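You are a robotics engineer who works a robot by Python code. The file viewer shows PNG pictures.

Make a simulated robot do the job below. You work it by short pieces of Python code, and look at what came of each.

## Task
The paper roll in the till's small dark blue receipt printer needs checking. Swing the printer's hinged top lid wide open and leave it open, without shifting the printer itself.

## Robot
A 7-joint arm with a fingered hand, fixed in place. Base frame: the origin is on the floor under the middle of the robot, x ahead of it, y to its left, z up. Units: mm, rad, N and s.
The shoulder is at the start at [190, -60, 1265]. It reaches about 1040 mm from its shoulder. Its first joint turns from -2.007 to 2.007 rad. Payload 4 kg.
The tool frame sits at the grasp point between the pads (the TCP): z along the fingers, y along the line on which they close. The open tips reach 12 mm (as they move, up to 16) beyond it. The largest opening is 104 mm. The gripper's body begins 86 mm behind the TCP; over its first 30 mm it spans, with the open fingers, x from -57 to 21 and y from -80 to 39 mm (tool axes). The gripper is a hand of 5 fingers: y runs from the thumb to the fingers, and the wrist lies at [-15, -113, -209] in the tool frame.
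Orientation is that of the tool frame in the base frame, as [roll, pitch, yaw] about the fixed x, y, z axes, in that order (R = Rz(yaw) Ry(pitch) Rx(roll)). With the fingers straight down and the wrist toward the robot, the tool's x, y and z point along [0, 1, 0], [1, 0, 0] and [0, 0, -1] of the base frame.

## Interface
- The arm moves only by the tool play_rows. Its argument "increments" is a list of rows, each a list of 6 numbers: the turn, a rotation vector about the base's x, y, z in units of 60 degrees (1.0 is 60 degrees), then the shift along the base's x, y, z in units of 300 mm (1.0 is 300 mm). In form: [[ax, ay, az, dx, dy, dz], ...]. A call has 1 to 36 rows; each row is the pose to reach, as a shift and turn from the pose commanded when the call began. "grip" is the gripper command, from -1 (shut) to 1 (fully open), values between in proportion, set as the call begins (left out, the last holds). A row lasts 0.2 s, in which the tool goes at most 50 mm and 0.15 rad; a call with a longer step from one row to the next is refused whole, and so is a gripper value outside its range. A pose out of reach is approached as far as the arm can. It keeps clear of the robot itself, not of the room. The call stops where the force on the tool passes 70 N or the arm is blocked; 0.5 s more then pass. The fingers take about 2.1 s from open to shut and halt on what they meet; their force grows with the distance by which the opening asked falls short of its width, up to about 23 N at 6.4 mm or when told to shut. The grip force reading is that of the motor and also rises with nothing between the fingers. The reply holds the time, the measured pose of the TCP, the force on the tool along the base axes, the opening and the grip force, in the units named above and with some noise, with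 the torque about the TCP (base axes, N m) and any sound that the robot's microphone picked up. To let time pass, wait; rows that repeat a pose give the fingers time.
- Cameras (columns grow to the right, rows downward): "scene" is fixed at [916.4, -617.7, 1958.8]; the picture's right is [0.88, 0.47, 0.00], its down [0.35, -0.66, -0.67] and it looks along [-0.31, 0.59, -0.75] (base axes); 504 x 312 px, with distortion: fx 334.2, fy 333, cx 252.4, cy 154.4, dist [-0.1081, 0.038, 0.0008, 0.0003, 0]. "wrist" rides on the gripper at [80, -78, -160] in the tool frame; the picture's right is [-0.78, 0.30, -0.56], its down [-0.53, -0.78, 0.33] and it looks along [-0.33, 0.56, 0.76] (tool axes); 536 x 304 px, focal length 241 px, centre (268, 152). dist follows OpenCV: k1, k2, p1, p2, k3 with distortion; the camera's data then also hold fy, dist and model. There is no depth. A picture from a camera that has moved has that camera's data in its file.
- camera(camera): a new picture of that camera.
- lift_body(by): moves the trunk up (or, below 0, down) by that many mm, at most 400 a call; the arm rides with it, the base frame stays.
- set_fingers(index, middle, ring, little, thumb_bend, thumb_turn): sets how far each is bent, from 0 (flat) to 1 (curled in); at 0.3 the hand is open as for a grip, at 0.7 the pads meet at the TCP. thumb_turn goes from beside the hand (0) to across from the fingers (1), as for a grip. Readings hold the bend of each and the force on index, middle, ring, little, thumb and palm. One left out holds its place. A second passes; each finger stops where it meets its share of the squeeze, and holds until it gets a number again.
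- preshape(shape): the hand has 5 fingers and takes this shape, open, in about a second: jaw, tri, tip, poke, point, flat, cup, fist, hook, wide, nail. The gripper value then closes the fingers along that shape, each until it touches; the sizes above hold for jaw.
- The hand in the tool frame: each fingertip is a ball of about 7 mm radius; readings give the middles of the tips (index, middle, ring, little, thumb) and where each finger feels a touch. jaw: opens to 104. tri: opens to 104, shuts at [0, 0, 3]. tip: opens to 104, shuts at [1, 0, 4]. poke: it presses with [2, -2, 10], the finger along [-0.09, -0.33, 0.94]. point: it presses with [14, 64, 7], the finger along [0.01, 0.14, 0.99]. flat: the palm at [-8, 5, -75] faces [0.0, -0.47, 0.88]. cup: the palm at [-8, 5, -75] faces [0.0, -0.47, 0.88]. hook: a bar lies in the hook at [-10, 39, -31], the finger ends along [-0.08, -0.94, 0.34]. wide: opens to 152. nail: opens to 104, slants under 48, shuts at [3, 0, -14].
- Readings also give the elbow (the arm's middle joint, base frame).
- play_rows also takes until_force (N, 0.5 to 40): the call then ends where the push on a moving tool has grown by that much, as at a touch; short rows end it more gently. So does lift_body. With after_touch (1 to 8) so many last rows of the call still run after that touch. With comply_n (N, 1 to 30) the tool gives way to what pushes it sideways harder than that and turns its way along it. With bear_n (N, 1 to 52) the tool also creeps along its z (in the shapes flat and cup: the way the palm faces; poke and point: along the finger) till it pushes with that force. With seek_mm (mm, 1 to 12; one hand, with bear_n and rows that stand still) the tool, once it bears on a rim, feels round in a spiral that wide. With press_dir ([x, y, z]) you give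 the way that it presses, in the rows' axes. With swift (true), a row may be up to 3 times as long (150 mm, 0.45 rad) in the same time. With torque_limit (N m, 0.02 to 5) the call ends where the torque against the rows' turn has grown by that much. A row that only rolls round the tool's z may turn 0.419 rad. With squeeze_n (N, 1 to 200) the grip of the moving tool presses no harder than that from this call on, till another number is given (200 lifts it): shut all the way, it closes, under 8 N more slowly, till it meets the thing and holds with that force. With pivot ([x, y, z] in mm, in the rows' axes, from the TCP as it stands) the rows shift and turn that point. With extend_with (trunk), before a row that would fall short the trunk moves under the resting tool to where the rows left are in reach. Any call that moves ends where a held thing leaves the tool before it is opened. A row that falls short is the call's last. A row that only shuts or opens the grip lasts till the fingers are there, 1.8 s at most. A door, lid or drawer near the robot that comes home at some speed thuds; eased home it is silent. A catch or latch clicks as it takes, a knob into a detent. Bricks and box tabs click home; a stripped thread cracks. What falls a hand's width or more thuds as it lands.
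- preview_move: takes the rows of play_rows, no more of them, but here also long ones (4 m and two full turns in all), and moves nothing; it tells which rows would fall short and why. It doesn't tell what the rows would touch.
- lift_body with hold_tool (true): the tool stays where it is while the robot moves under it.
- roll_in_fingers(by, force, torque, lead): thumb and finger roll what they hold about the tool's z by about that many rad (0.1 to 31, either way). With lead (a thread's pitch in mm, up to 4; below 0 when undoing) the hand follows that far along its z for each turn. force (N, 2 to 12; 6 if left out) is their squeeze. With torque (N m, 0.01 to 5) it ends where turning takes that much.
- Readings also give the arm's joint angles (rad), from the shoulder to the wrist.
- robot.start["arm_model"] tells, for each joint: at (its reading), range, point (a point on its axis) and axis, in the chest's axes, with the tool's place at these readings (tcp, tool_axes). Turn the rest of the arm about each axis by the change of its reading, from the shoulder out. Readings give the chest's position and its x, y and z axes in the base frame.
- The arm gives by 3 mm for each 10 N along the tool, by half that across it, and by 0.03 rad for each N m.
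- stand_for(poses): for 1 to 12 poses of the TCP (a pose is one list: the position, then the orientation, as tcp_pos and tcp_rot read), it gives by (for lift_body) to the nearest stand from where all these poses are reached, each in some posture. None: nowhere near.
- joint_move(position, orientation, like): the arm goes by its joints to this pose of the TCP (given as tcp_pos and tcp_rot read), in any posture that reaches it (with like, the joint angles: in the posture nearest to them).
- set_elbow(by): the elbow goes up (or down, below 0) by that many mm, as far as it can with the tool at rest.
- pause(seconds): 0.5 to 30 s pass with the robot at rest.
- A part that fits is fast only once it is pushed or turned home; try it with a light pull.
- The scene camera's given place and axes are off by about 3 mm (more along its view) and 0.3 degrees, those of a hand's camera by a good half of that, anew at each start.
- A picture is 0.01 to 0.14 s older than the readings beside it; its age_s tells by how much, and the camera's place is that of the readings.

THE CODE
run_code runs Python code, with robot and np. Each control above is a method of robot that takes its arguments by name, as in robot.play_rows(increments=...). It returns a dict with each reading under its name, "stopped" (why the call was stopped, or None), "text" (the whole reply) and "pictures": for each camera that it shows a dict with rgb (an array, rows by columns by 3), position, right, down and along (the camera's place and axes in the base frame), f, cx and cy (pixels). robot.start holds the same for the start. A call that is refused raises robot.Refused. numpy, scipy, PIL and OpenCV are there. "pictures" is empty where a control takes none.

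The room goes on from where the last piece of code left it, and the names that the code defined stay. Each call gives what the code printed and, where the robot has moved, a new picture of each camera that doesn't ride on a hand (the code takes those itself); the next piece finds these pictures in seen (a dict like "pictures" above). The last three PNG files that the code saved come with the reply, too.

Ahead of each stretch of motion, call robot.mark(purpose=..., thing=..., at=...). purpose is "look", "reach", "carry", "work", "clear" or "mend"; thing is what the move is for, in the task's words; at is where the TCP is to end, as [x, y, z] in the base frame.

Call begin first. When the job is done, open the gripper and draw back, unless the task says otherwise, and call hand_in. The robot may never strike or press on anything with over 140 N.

Request:
begin()

```text
The code runs in /workdir/runs/start0.
time: 0.0
tcp_pos: [729.7, 105.3, 1528.2]
tcp_rot: [-3.139, -0.003, 1.571]
contact_force: [-0.6, 0.8, 0.5]
torque: [0.0, 0.0, 0.0]
grip_width: 104.0
grip_force: 0.2
shape: jaw
bend: [0.3, 0.3, 0.3, 0.3, 0.3, 0.97]
finger forces: [0.0, 0.1, 0.0, 0.1, 0.0, 0.0]
fingertips: [[5.6, 58.0, 3.0], [-10.9, 58.4, 4.0], [-27.2, 58.5, 0.5], [-43.1, 57.3, -19.1], [-0.2, -58.8, 1.8]]
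joint angles: [-0.087, 0.093, 0.286, 1.443, -0.286, 1.014, 0.442]
elbow: [265.5, -41.8, 1687.2]
trunk travel left (down, up): [-800.0, 110.0]
chest position: [191.1, -1.0, 1264.3]
chest axes: [[1.0, -0.0002, -0.0014], [0.0002, 1.0, 0.001], [0.0014, -0.001, 1.0]]
at 0 s; pictures: scene
```

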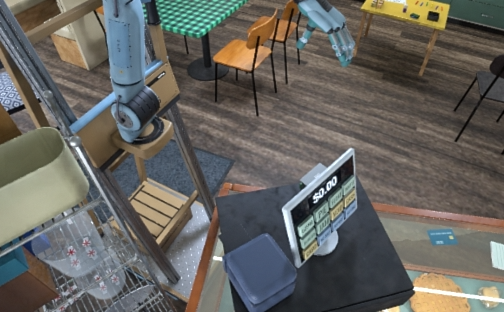

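```python
from PIL import Image
print(robot.start.keys())
print(robot.start['arm_model'])
s=robot.camera(camera='scene'); w=robot.camera(camera='wrist')
for r in (s,w):
    for k,p in r['pictures'].items():
        print(k,{a:b for a,b in p.items() if a!='rgb'})
sp=s['pictures']['scene']; wp=w['pictures']['wrist']
Image.fromarray(sp['rgb']).resize((1512,936),Image.LANCZOS).save('s.png')
Image.fromarray(wp['rgb']).resize((1608,912),Image.LANCZOS).save('w.png')
Image.fromarray(sp['rgb'][212:312,200:340]).resize((1400,1000),Image.BICUBIC).save('s2.png')
```

```text
dict_keys(['stopped', 'text', 'time', 'tcp_pos', 'tcp_rot', 'contact_force', 'torque', 'grip_width', 'grip_force', 'shape', 'bend', 'finger forces', 'fingertips', 'joint angles', 'elbow', 'trunk travel left (down, up)', 'chest position', 'chest axes', 'pictures', 'arm_model'])
{'at': [-0.08796, 0.0918, 0.28606, 1.44251, -0.28641, 1.01404, 0.44209], 'range': [[-1.95477, 1.95477], [-0.31416, 2.70526], [-2.56563, 2.56563], [0.03491, 2.56563], [-2.86234, 2.86234], [-2.00713, 2.00713], [-3.00197, 3.00197]], 'point': [[-1.6, -58.9, -99.5], [-1.7, -58.8, 0.5], [9.7, -57.6, 127.1], [73.5, -40.4, 419.2], [184.4, 1.8, 464.2], [422.4, 94.6, 474.7], [464.6, 94.6, 418.8]], 'axis': [[0.0014, -0.001, -1.0], [-0.0878, 0.9961, -0.0011], [0.0899, 0.009, 0.9959], [-0.3641, 0.931, 0.0245], [0.9309, 0.363, 0.041], [-0.341, 0.9037, -0.2588], [0.6031, -0.0009, -0.7977]], 'slides': [False, False, False, False, False, False, False], 'tcp': [536.2, 109.4, 265.6], 'tool_axes': [[0.0002, 1.0, -0.0009], [1.0, -0.0002, 0.0016], [0.0016, -0.0009, -1.0]]}
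scene {'position': array([ 916.4, -617.7, 1958.8]), 'right': array([0.8822, 0.4709, 0.    ]), 'down': array([ 0.351 , -0.6576, -0.6666]), 'along': array([-0.3139,  0.588 , -0.7455]), 'f': 334.2, 'cx': 252.4, 'cy': 154.4, 'fy': 333.0, 'dist': array([-0.1081,  0.038 ,  0.0008,  0.0003,  0.    ]), 'model': 'radial', 'age_s': 0.02}
wrist {'position': array([ 653.6,  186.5, 1688.4]), 'right': array([ 0.2963, -0.7772,  0.5551]), 'down': array([-0.7775, -0.5338, -0.3324]), 'along': array([ 0.5547, -0.3332, -0.7625]), 'f': 241.1, 'cx': 268.0, 'cy': 152.0, 'age_s': 0.022}
at 0 s; pictures: s.png, w.png, s2.png
```

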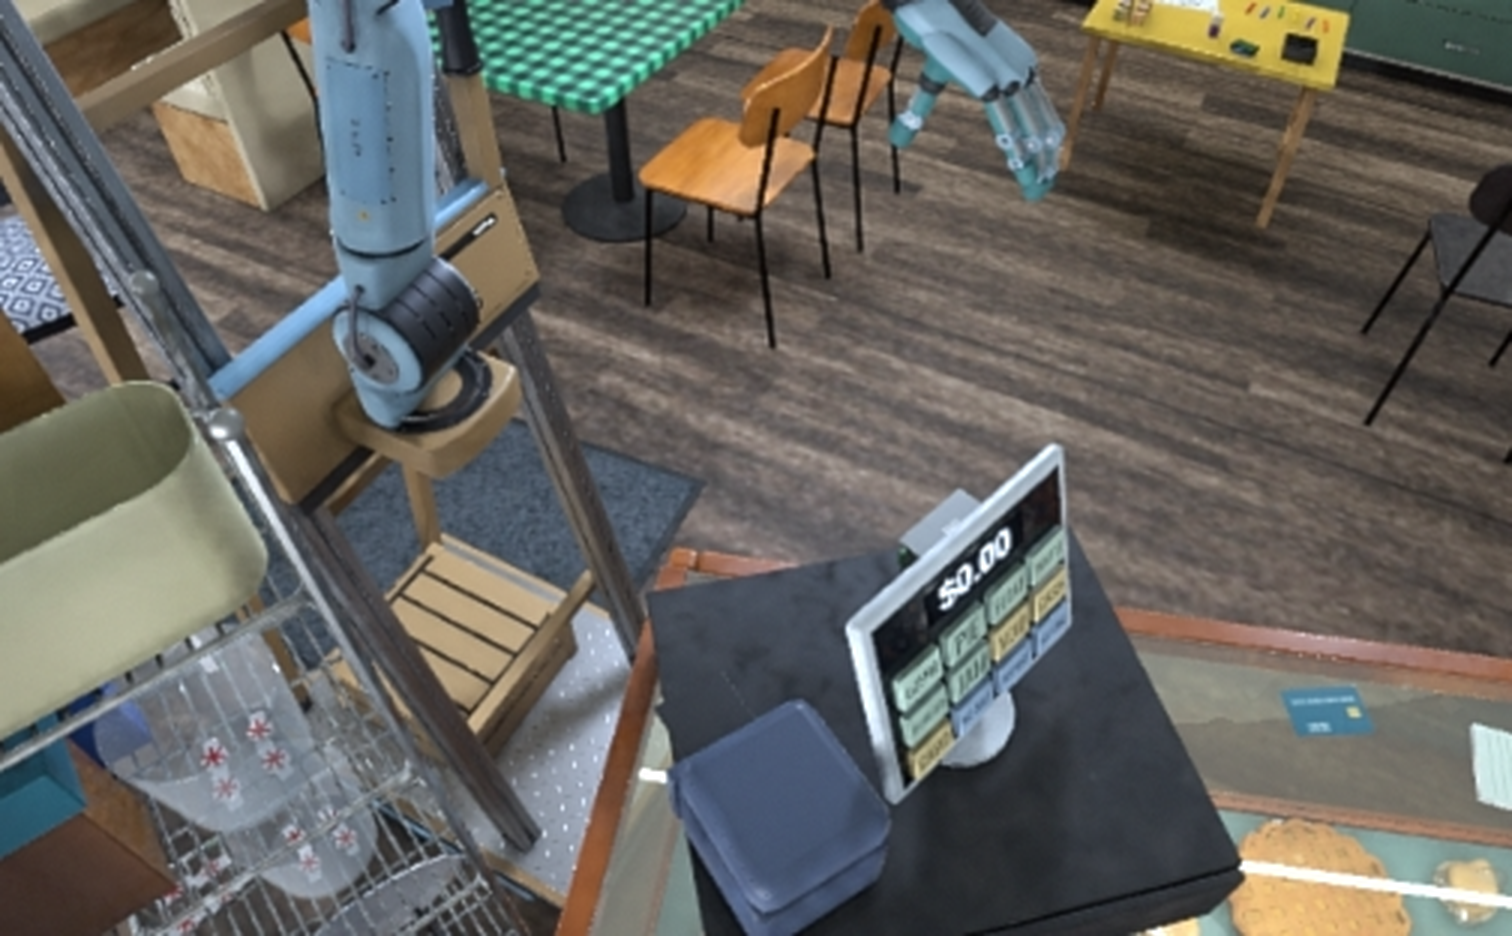

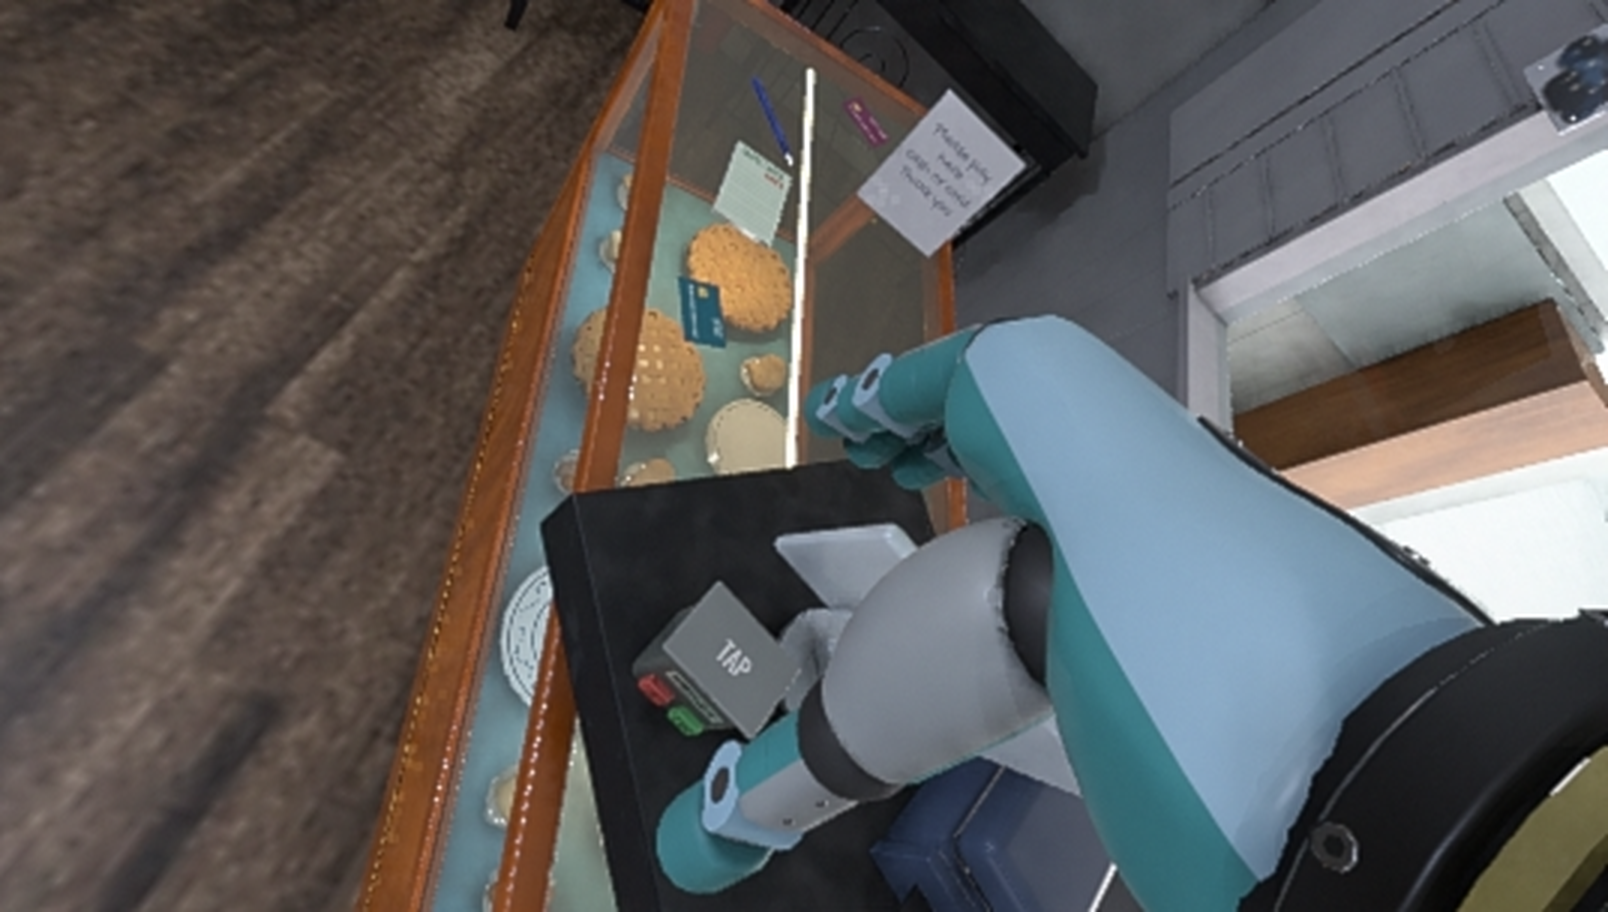

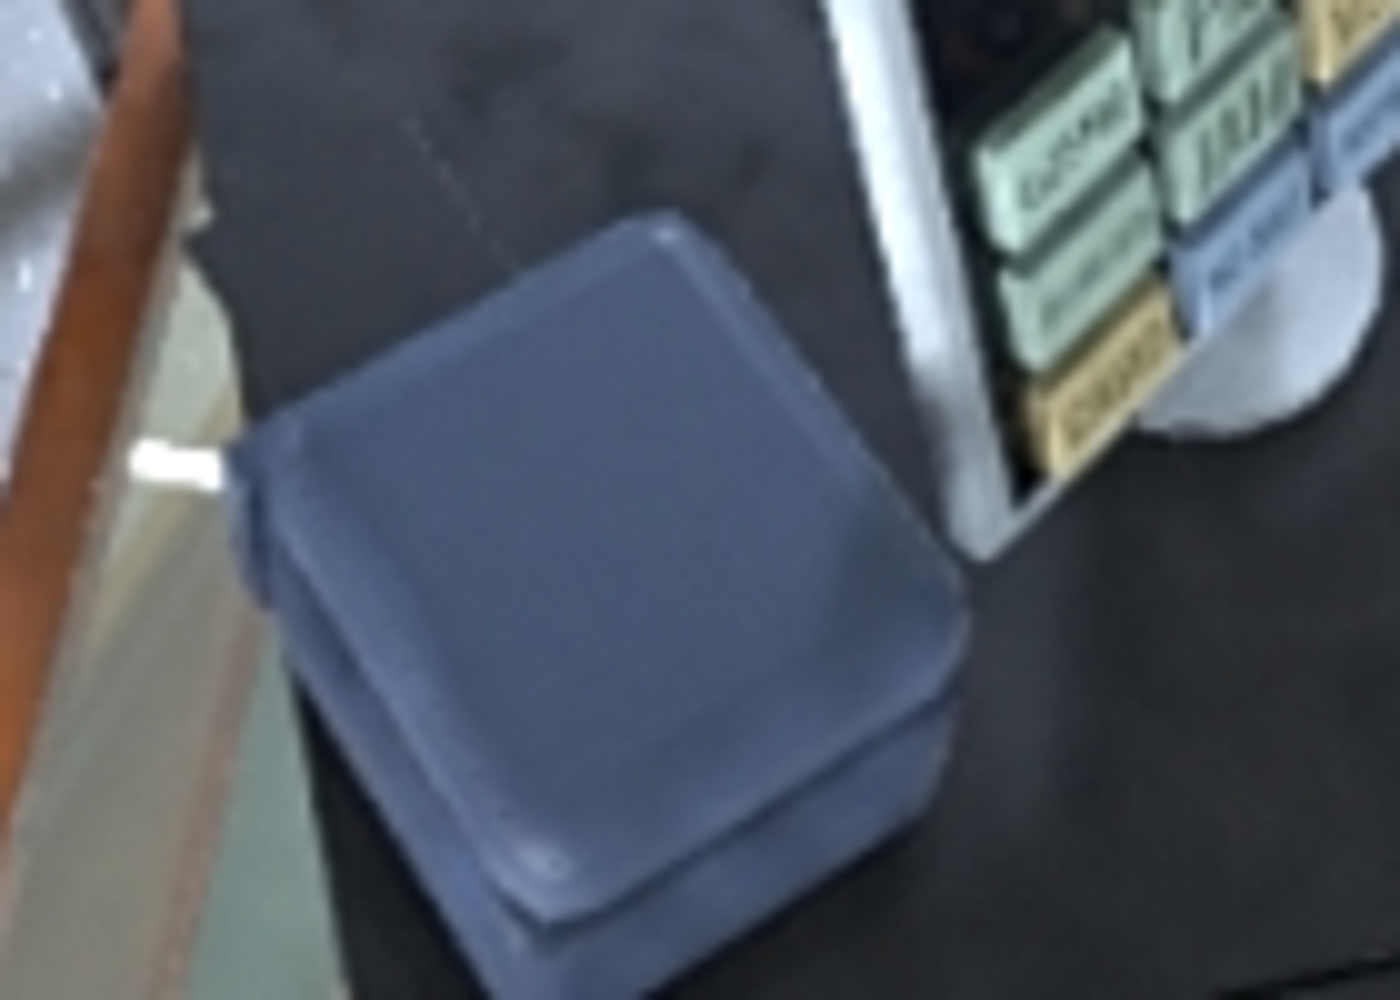

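```python
import cv2
from scipy.spatial.transform import Rotation as Rot
def grab(cam,n=6):
    ps=[robot.camera(camera=cam)['pictures'][cam] for _ in range(n)]
    p=dict(ps[-1]); p['rgb']=np.mean([q['rgb'].astype(float) for q in ps],0)
    for k in ('position','right','down','along'): p[k]=np.mean([q[k] for q in ps],0)
    return p
def K(p): return np.array([[p['f'],0,p['cx']],[0,p.get('fy',p['f']),p['cy']],[0,0,1.]])
def D(p): return np.array(p.get('dist',np.zeros(5)),float)
def Rm(p): return np.array([p['right'],p['down'],p['along']])
def ray(p,u,v):
    x=cv2.undistortPoints(np.array([[[u,v]]],float),K(p),D(p))[0,0]
    d=Rm(p).T@np.array([x[0],x[1],1]); return d/np.linalg.norm(d)
def proj(p,P):
    P=np.atleast_2d(np.array(P,float)); c=(P-p['position'])@Rm(p).T
    return cv2.projectPoints(c,np.zeros(3),np.zeros(3),K(p),D(p))[0][:,0]
def atz(p,u,v,z):
    d=ray(p,u,v); return p['position']+d*(z-p['position'][2])/d[2]
def tri(*obs):
    A=np.zeros((3,3));b=np.zeros(3)
    for p,u,v in obs:
        d=ray(p,u,v);M=np.eye(3)-np.outer(d,d);A+=M;b+=M@p['position']
    X=np.linalg.solve(A,b)
    return X.round(1),[ (proj(p,X)[0]-[u,v]).round(1) for p,u,v in obs]
def crop(p,x0,y0,x1,y1,name,k=8,g=0.7,gain=1.0,grid=10):
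    im=np.clip(p['rgb'][y0:y1,x0:x1]/255.*gain,0,1)**g*255
    im=cv2.resize(im.astype(np.uint8),None,fx=k,fy=k,interpolation=cv2.INTER_CUBIC).copy()
    for x in range((x0+grid-1)//grid*grid,x1,grid):
        X=int((x-x0+.5)*k); cv2.line(im,(X,0),(X,10),(255,255,0),1); cv2.putText(im,str(x),(X-12,22),0,.4,(255,255,0),1)
    for y in range((y0+grid-1)//grid*grid,y1,grid):
        Y=int((y-y0+.5)*k); cv2.line(im,(0,Y),(10,Y),(255,255,0),1); cv2.putText(im,str(y),(12,Y+4),0,.4,(255,255,0),1)
    Image.fromarray(im).save(name); return im
S0=grab('scene',10); W0=grab('wrist',10)
crop(S0,205,140,420,312,'s.png',k=6)
crop(W0,170,140,400,304,'w.png',k=6)
crop(W0,280,240,390,304,'w2.png',k=12,gain=1.5)
```

```text
at 0 s; pictures: s.png, w.png, w2.png
```

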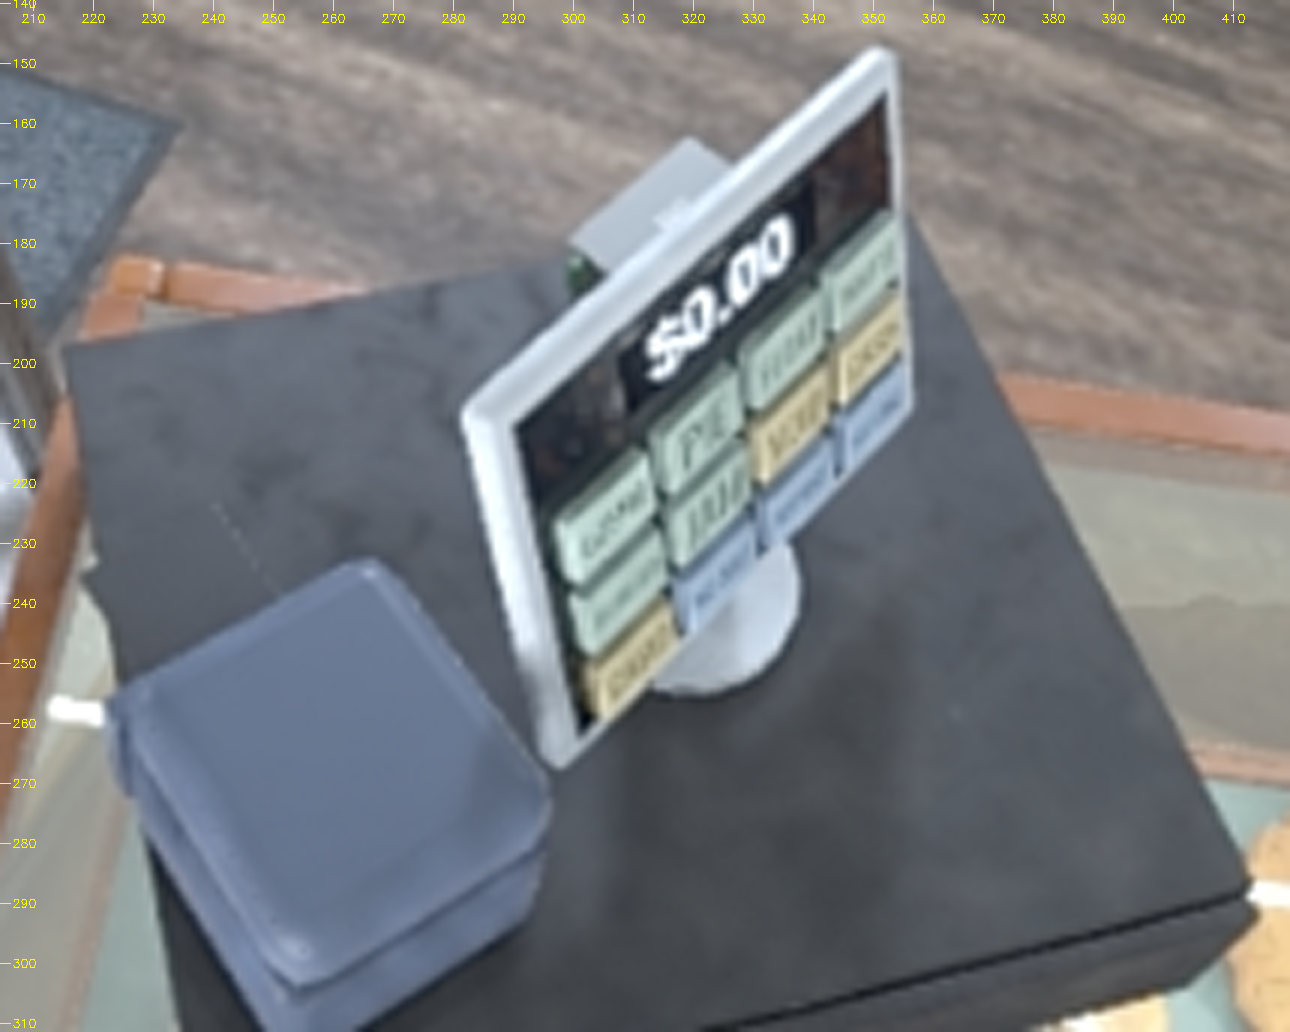

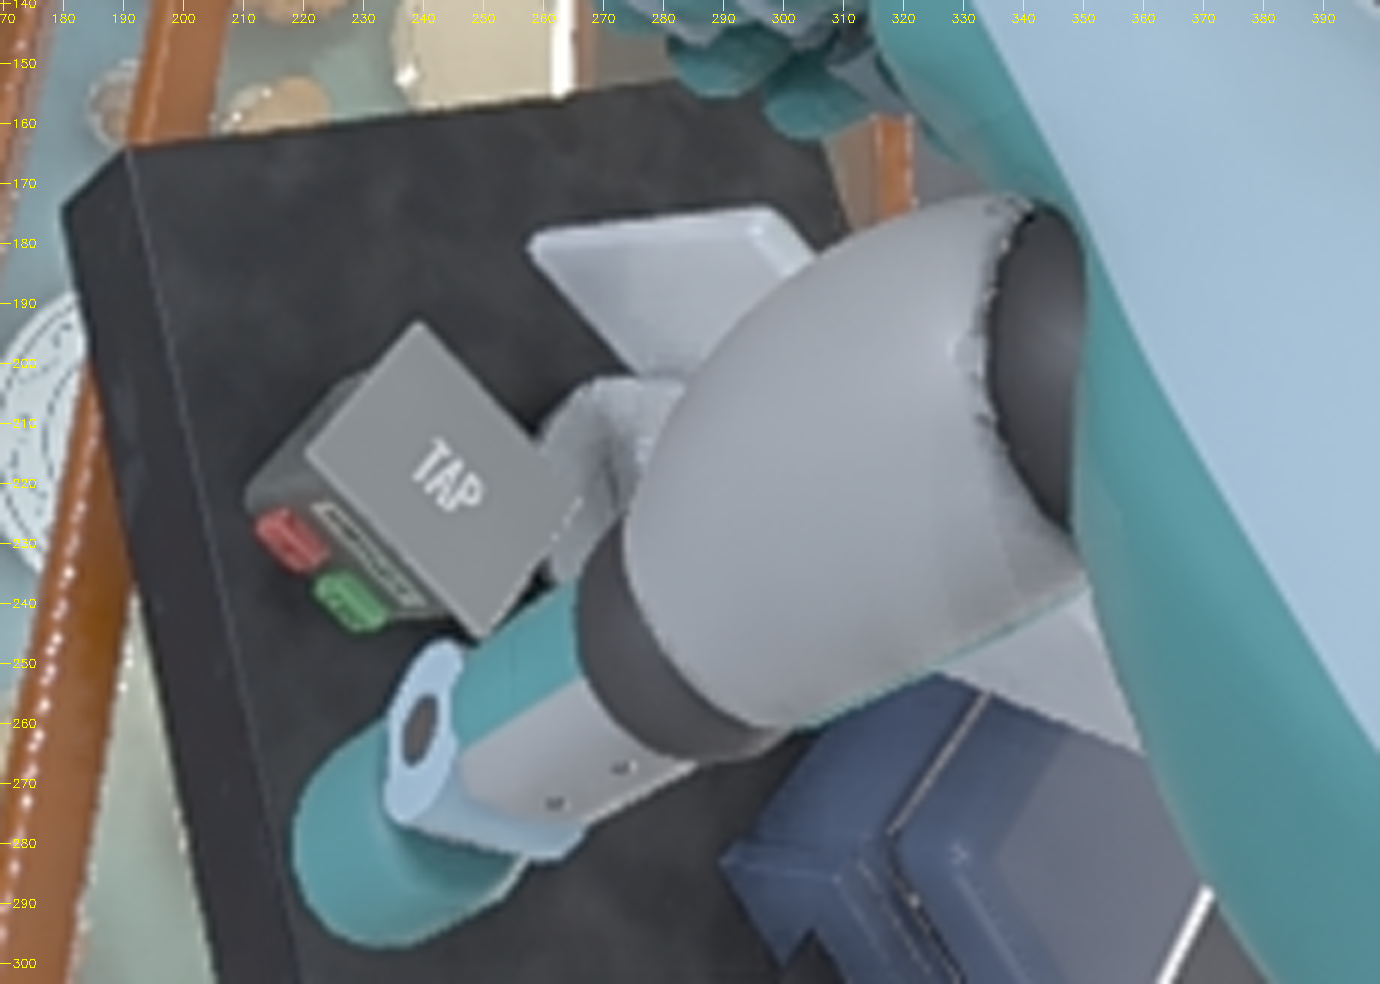

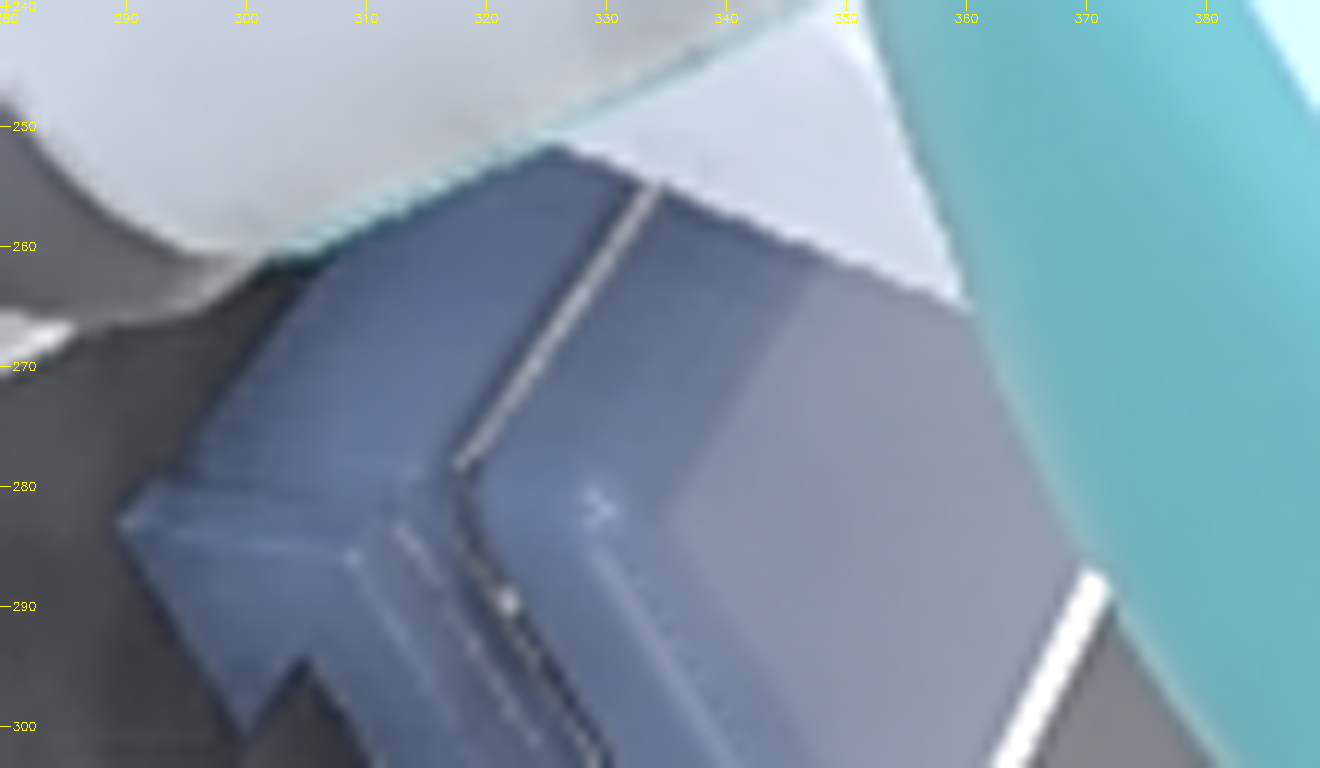

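```python
print('tap',tri((S0,319.3,162.5),(W0,220.5,215)), tri((S0,299,180),(W0,249.5,246)))
print('screen top',tri((S0,351,148),(W0,297,175)))
print('screen bot',tri((S0,356,208),(W0,259,180)))
print('printer corner',tri((S0,266,235),(W0,329,282)))
for z in (1050,1100,1150,1200,1250):
    print(z,[atz(S0,u,v,z).round() for u,v in [(215,197),(412,287),(266,233),(224,257),(254,303),(297,274)]], atz(W0,191,164,z).round())
```

```text
tap (array([ 794.4,   29.7, 1220.3]), [array([0.8, 0. ]), array([-0.1,  1.2])]) (array([ 766.5,  -56.4, 1218.4]), [array([0.8, 0.1]), array([-0.1,  1.1])])
screen top (array([ 873.3,  -21.6, 1372.5]), [array([ 1.7, -0.3]), array([-0.3,  2.3])])
screen bot (array([ 935.3,  -41.6, 1176.7]), [array([0.2, 0. ]), array([-0. ,  0.2])])
printer corner (array([ 767.6, -265.9, 1245.9]), [array([1. , 0.2]), array([0.1, 1.1])])
1050 [array([ 514., -125., 1050.]), array([1156., -128., 1050.]), array([ 721., -164., 1050.]), array([ 649., -291., 1050.]), array([ 787., -366., 1050.]), array([ 855., -239., 1050.])] [ 935.  112. 1050.]
1100 [array([ 536., -152., 1100.]), array([1142., -155., 1100.]), array([ 732., -189., 1100.]), array([ 664., -309., 1100.]), array([ 794., -380., 1100.]), array([ 859., -260., 1100.])] [ 913.  118. 1100.]
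1150 [array([ 558., -179., 1150.]), array([1129., -182., 1150.]), array([ 742., -214., 1150.]), array([ 678., -327., 1150.]), array([ 801., -393., 1150.]), array([ 862., -280., 1150.])] [ 891.  124. 1150.]
1200 [array([ 580., -206., 1200.]), array([1116., -209., 1200.]), array([ 753., -239., 1200.]), array([ 693., -345., 1200.]), array([ 808., -407., 1200.]), array([ 865., -301., 1200.])] [ 869.  130. 1200.]
1250 [array([ 603., -233., 1250.]), array([1103., -236., 1250.]), array([ 764., -264., 1250.]), array([ 708., -363., 1250.]), array([ 815., -421., 1250.]), array([ 869., -322., 1250.])] [ 847.  135. 1250.]
at 0 s; pictures: none, as the robot has not moved
```

```python
print('screen near top',atz(S0,283,208,1372).round(),'near bot',atz(S0,297.5,267,1177).round())
for z in (1200,1300,1400,1500,1600):
    print(z,[atz(S0,u,v,z).round() for u,v in [(75,140),(48,95),(55,128),(88,185)]])
print('till', tri((S0,356,175),(W0,191,164)))
crop(S0,0,0,252,312,'s.png',k=4,g=0.8,grid=20)
def Rof(r): return Rot.from_euler('xyz',r['tcp_rot'])
cur=robot.start
def rows_from(poses,r0):
    p0=np.array(r0[0],float);R0=r0[1]
    return [list(np.r_[(R*R0.inv()).as_rotvec()/(np.pi/3),(np.array(p)-p0)/300]) for p,R in poses]
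R0=Rof(cur); P0=np.array(cur['tcp_pos'])
R1=Rot.from_euler('z',-29,degrees=True)*R0
print(robot.preview_move(increments=rows_from([([690,-200,1480],R1),([670,-350,1350],R1)],(P0,R0)))['text'])
```

```text
screen near top [ 795. -257. 1372.] near bot [ 858. -275. 1177.]
1200 [array([  55., -236., 1200.]), array([-234., -117., 1200.]), array([ -55., -229., 1200.]), array([ 234., -347., 1200.])]
1300 [array([ 169., -286., 1300.]), array([ -83., -183., 1300.]), array([  73., -280., 1300.]), array([ 324., -383., 1300.])]
1400 [array([ 282., -337., 1400.]), array([  69., -249., 1400.]), array([ 201., -331., 1400.]), array([ 414., -418., 1400.])]
1500 [array([ 396., -387., 1500.]), array([ 221., -315., 1500.]), array([ 329., -383., 1500.]), array([ 504., -454., 1500.])]
1600 [array([ 509., -437., 1600.]), array([ 372., -381., 1600.]), array([ 457., -434., 1600.]), array([ 594., -490., 1600.])]
till (array([ 901. ,  120.1, 1123.7]), [array([ 0.4, -0. ]), array([-0.1,  0.6])])
every row is in reach
fingertips at the last pose, as now bent (base frame): [[722.0, -370.0, 1348.0], [715.0, -386.0, 1347.0], [707.0, -400.0, 1351.0], [698.0, -413.0, 1370.0], [617.0, -319.0, 1349.0]]
at 0 s; pictures: scene, s.png
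```

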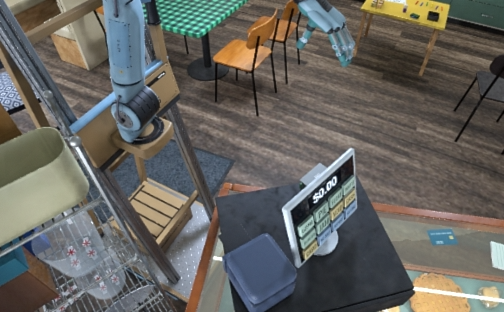

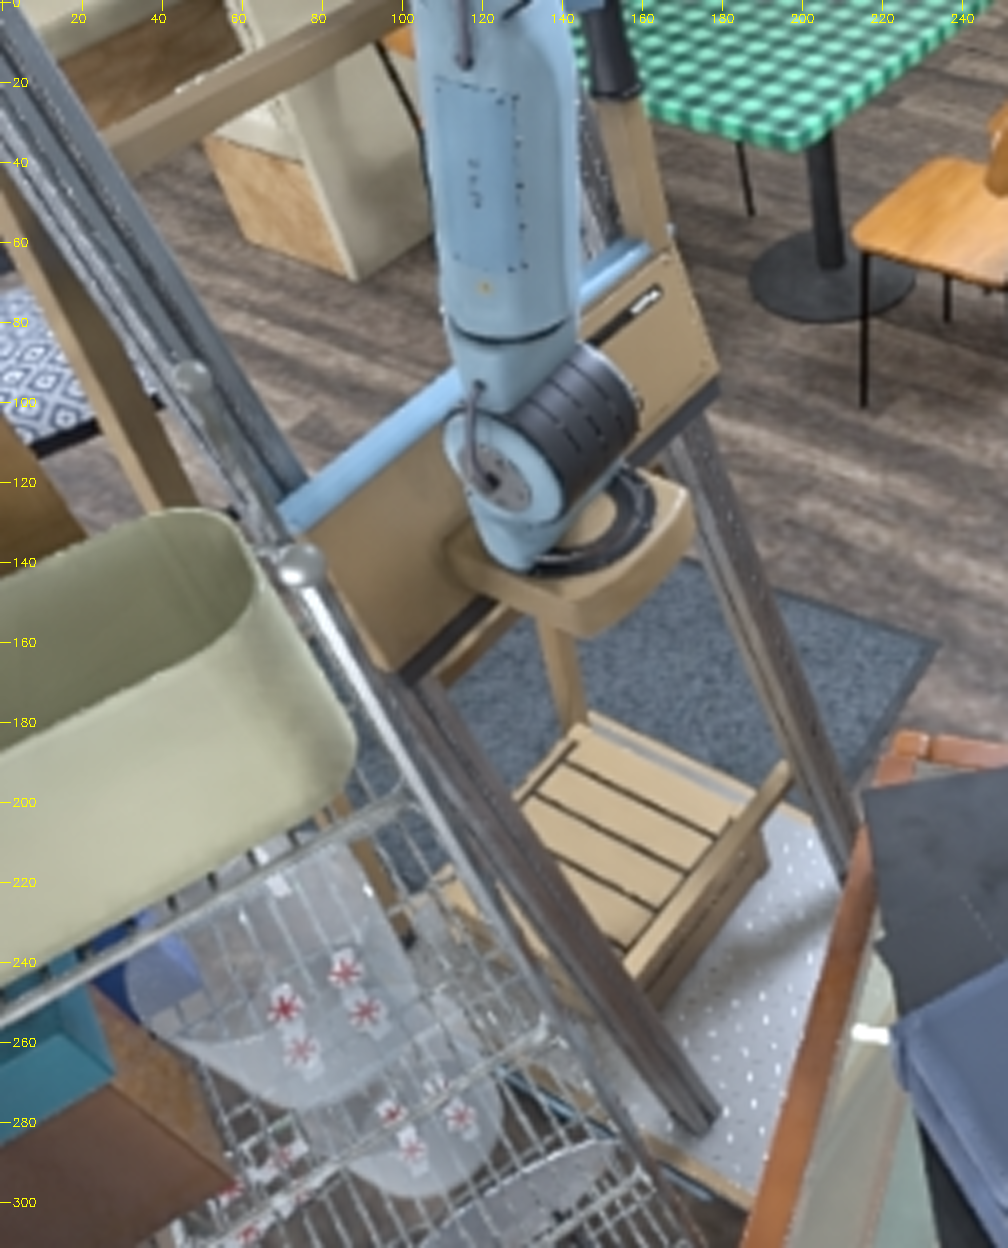

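```python
camT=dict(pos=R0.inv().apply(W0['position']-P0),right=R0.inv().apply(W0['right']),down=R0.inv().apply(W0['down']),along=R0.inv().apply(W0['along']))
def wcam(P,R):
    return dict(position=np.array(P)+R.apply(camT['pos']),right=R.apply(camT['right']),down=R.apply(camT['down']),along=R.apply(camT['along']),f=241.1,cx=268,cy=152)
box=np.array([[763,-262],[706,-361],[814,-420],[869,-320]],float)
box3=np.r_[np.c_[box,[1245]*4],np.c_[box,[1124]*4]]
def showbox(poses,name='v.png'):
    ims=[]
    for P,R in poses:
        im=W0['rgb'].astype(np.uint8).copy(); q=proj(wcam(P,R),box3).astype(int)
        for i in range(4):
            for a,b in ((i,(i+1)%4),(i+4,(i+1)%4+4),(i,i+4)): cv2.line(im,tuple(map(int,q[a])),tuple(map(int,q[b])),(255,255,0),1)
            cv2.putText(im,'ABCD'[i],tuple(map(int,q[i])),0,.5,(255,0,0),2)
        ims.append(im)
    Image.fromarray(np.vstack([np.hstack(ims[i:i+2]) for i in range(0,len(ims),2)])).save(name)
Rz=lambda d: Rot.from_euler('z',d,degrees=True)
showbox([([680,-350,1340],R1),([690,-380,1330],R1),([700,-400,1310],R1),([670,-380,1300],R1)])
```

```text
at 0 s; pictures: v.png
```

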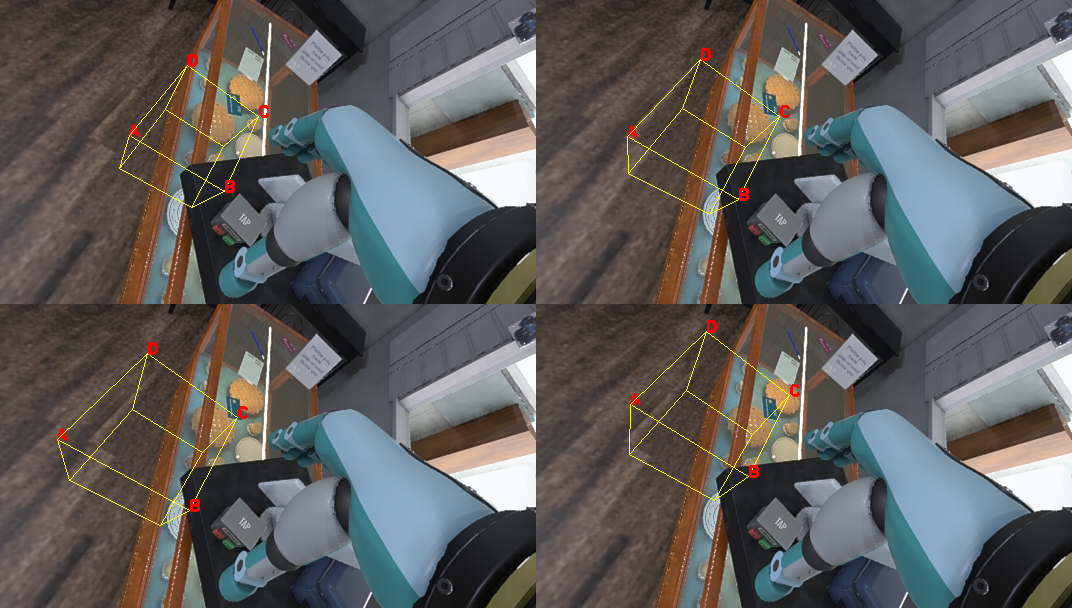

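```python
from scipy.spatial.transform import Slerp
def bez(pts,t):
    pts=[np.array(p,float) for p in pts]
    while len(pts)>1: pts=[a*(1-t)+b*t for a,b in zip(pts,pts[1:])]
    return pts[0]
def path(pts,Ra,Rb,n):
    ts=np.linspace(0,1,200); c=np.array([bez(pts,t) for t in ts]); s=np.r_[0,np.cumsum(np.linalg.norm(np.diff(c,axis=0),axis=1))]
    out=[]; sl=Slerp([0,1],Rot.concatenate([Ra,Rb]))
    for i in range(1,n+1):
        x=i/n; e=0.5*x+0.5*(3*x*x-2*x**3)
        t=np.interp(e*s[-1],s,ts) if s[-1]>1e-6 else e
        out.append((bez(pts,t),sl([min(e,1)])[0]))
    return out
cmd=(P0.copy(),R0)
def go(poses,**kw):
    global cmd,cur
    r=robot.play_rows(increments=rows_from(poses,cmd),**kw); cur=r
    if r['stopped'] is None: cmd=(np.array(poses[-1][0],float),poses[-1][1])
    else: cmd=(np.array(r['tcp_pos']),Rof(r))
    print(r['text']); return r
Pl=np.array([682,-345,1338.])
ps=path([P0,[690,-150,1510],[675,-330,1450],Pl],R0,R1,14)
print(max(np.linalg.norm(a[0]-b[0]) for a,b in zip(ps,ps[1:])))
robot.mark(purpose='reach',thing="receipt printer's lid",at=list(Pl))
go(ps)
W1=grab('wrist',8); S1=grab('scene',6)
crop(W1,0,0,536,304,'w.png',k=3,grid=20,g=0.8)
crop(W1,100,40,290,230,'w2.png',k=6,gain=1.3)
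```

```text
46.39736265896493
time: 4.1
tcp_pos: [681.9, -343.9, 1342.6]
tcp_rot: [-3.139, -0.006, 1.068]
contact_force: [0.7, -0.1, 0.0]
torque: [-0.01, 0.01, 0.0]
grip_width: 104.0
grip_force: 0.0
shape: jaw
bend: [0.3, 0.3, 0.3, 0.3, 0.3, 0.97]
finger forces: [0.0, 0.1, 0.1, 0.0, 0.1, 0.0]
fingertips: [[5.6, 58.0, 3.0], [-10.9, 58.4, 4.0], [-27.2, 58.5, 0.5], [-43.1, 57.3, -19.1], [-0.2, -58.8, 1.8]]
joint angles: [0.377, 0.138, -0.204, 1.885, 0.152, 0.48, -0.175]
elbow: [275.6, -105.8, 1681.1]
joints allow a turn about the tool's z of: [2.793, -2.618]
trunk travel left (down, up): [-800.0, 110.0]
chest position: [191.1, -1.5, 1264.3]
chest axes: [[1.0, 0.0, -0.0013], [0.0, 1.0, 0.0014], [0.0013, -0.0014, 1.0]]
at 4 s; pictures: scene, w.png, w2.png
```

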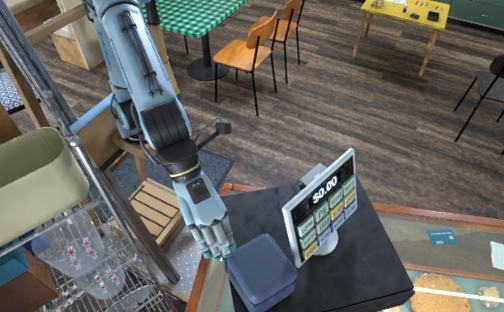

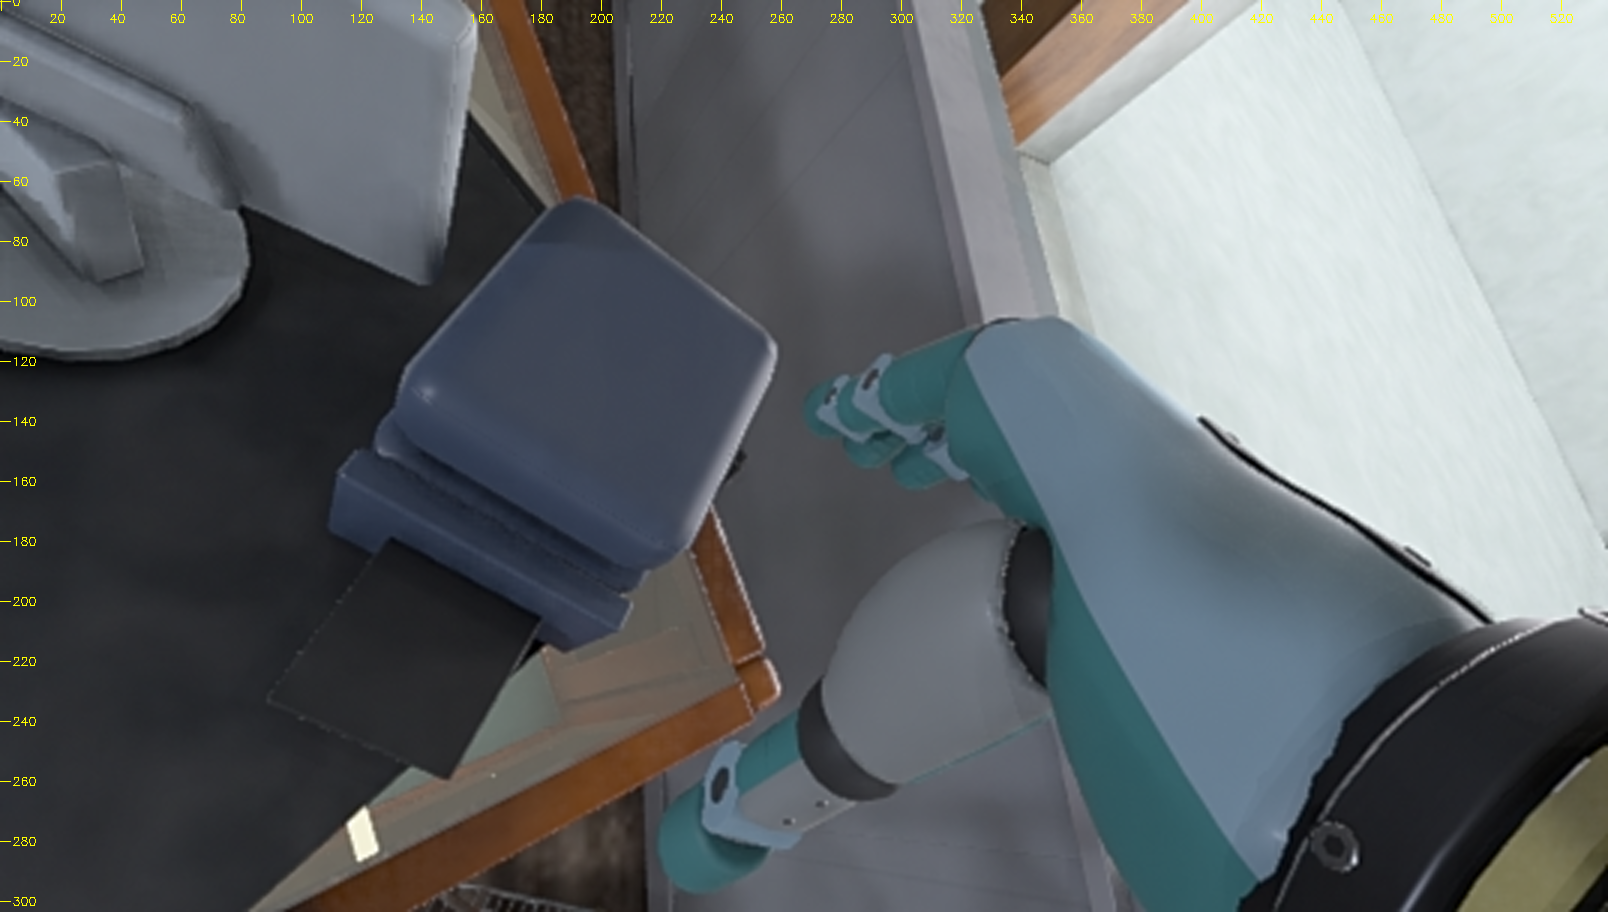

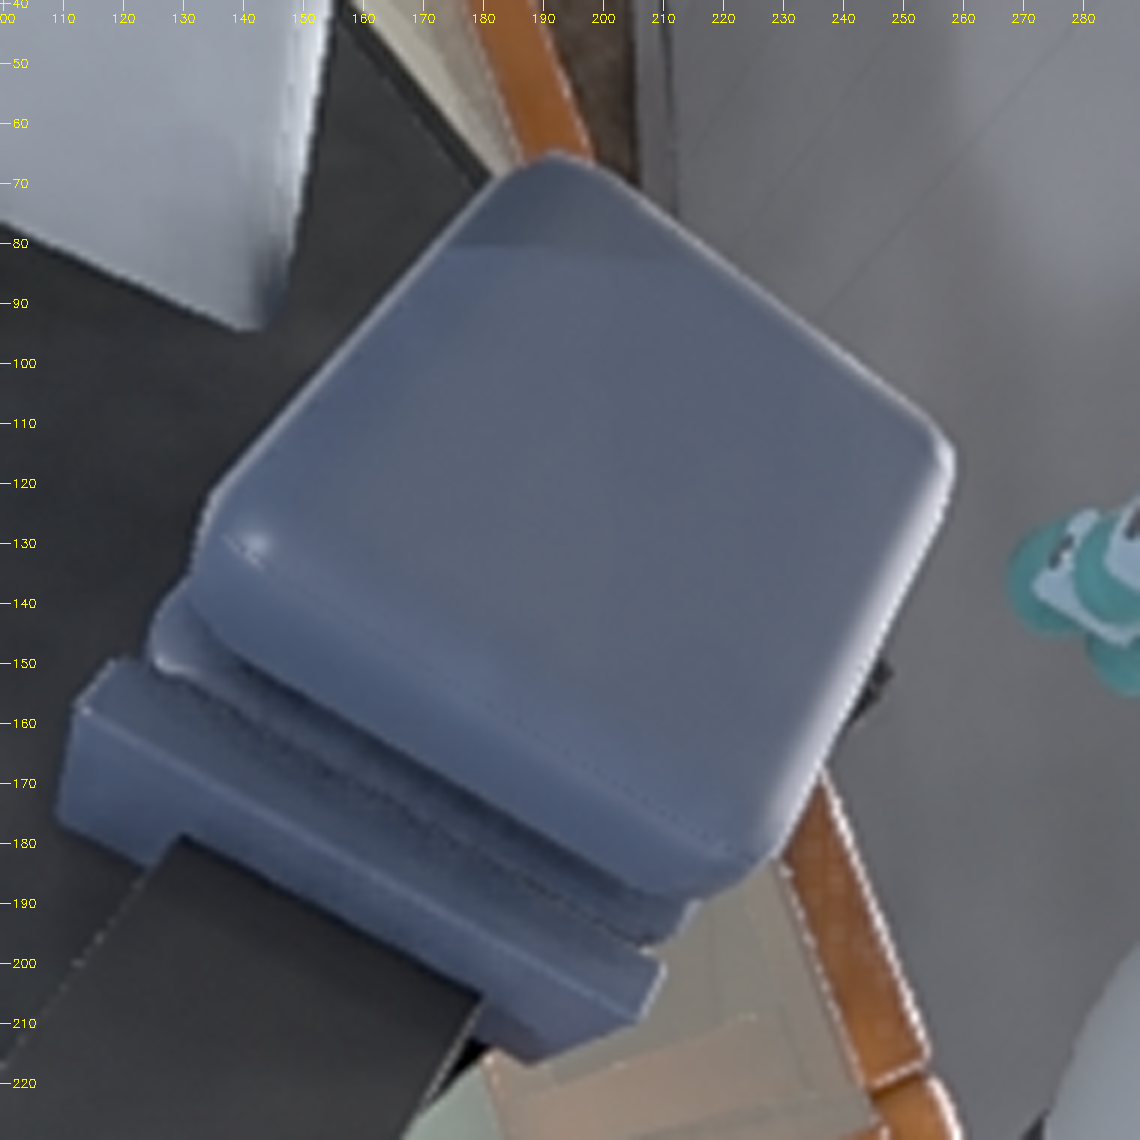

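```python
W1=grab('wrist',24); S1=grab('scene',20)
def enh(p,x0,y0,x1,y1,name,k=10,lo=30,hi=130,grid=10):
    q=dict(p); im=p['rgb'].copy()
    bl=cv2.GaussianBlur(im,(0,0),1.2); im=im+0.8*(im-bl)
    q['rgb']=np.clip((im-lo)/(hi-lo),0,1)*255
    return crop(q,x0,y0,x1,y1,name,k=k,g=1,grid=grid)
enh(W1,100,115,240,225,'w.png',k=10,lo=15,hi=110)
enh(S1,210,215,310,312,'s.png',k=12,lo=30,hi=140)
enh(W0,280,240,390,304,'w2.png',k=12,lo=15,hi=130)
print('sheet corner +y',tri((S0,240,223),(W1,89,233)))
print('sheet corner -y',tri((S0,218,236),(W1,149.5,259.5)))
print('block top A',tri((W0,309,286),(W1,113,158)))
print('block bot A',tri((W0,289.5,283),(W1,109,176)))
print('sheet root',tri((W0,305,294),(W1,130,179)))
print('block top B',tri((S0,222.5,256),(W1,205,209)))
```

```text
sheet corner +y (array([ 675.3, -231.3, 1176.2]), [array([ 0.9, -0.1]), array([1.5, 1.7])])
sheet corner -y (array([ 641.3, -290.6, 1170.4]), [array([0.5, 0. ]), array([0.5, 0.9])])
block top A (array([ 751.4, -243.9, 1206.8]), [array([ 0. , -0.1]), array([-0.1,  0.1])])
block bot A (array([ 751.5, -243.4, 1133.4]), [array([-0.1,  0.2]), array([ 0.1, -0.5])])
sheet root (array([ 736.9, -264.2, 1175.1]), [array([-0. ,  0.1]), array([ 0. , -0.2])])
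block top B (array([ 691.5, -345.9, 1206.4]), [array([0.5, 0. ]), array([0.5, 0.8])])
at 4 s; pictures: w.png, s.png, w2.png
```

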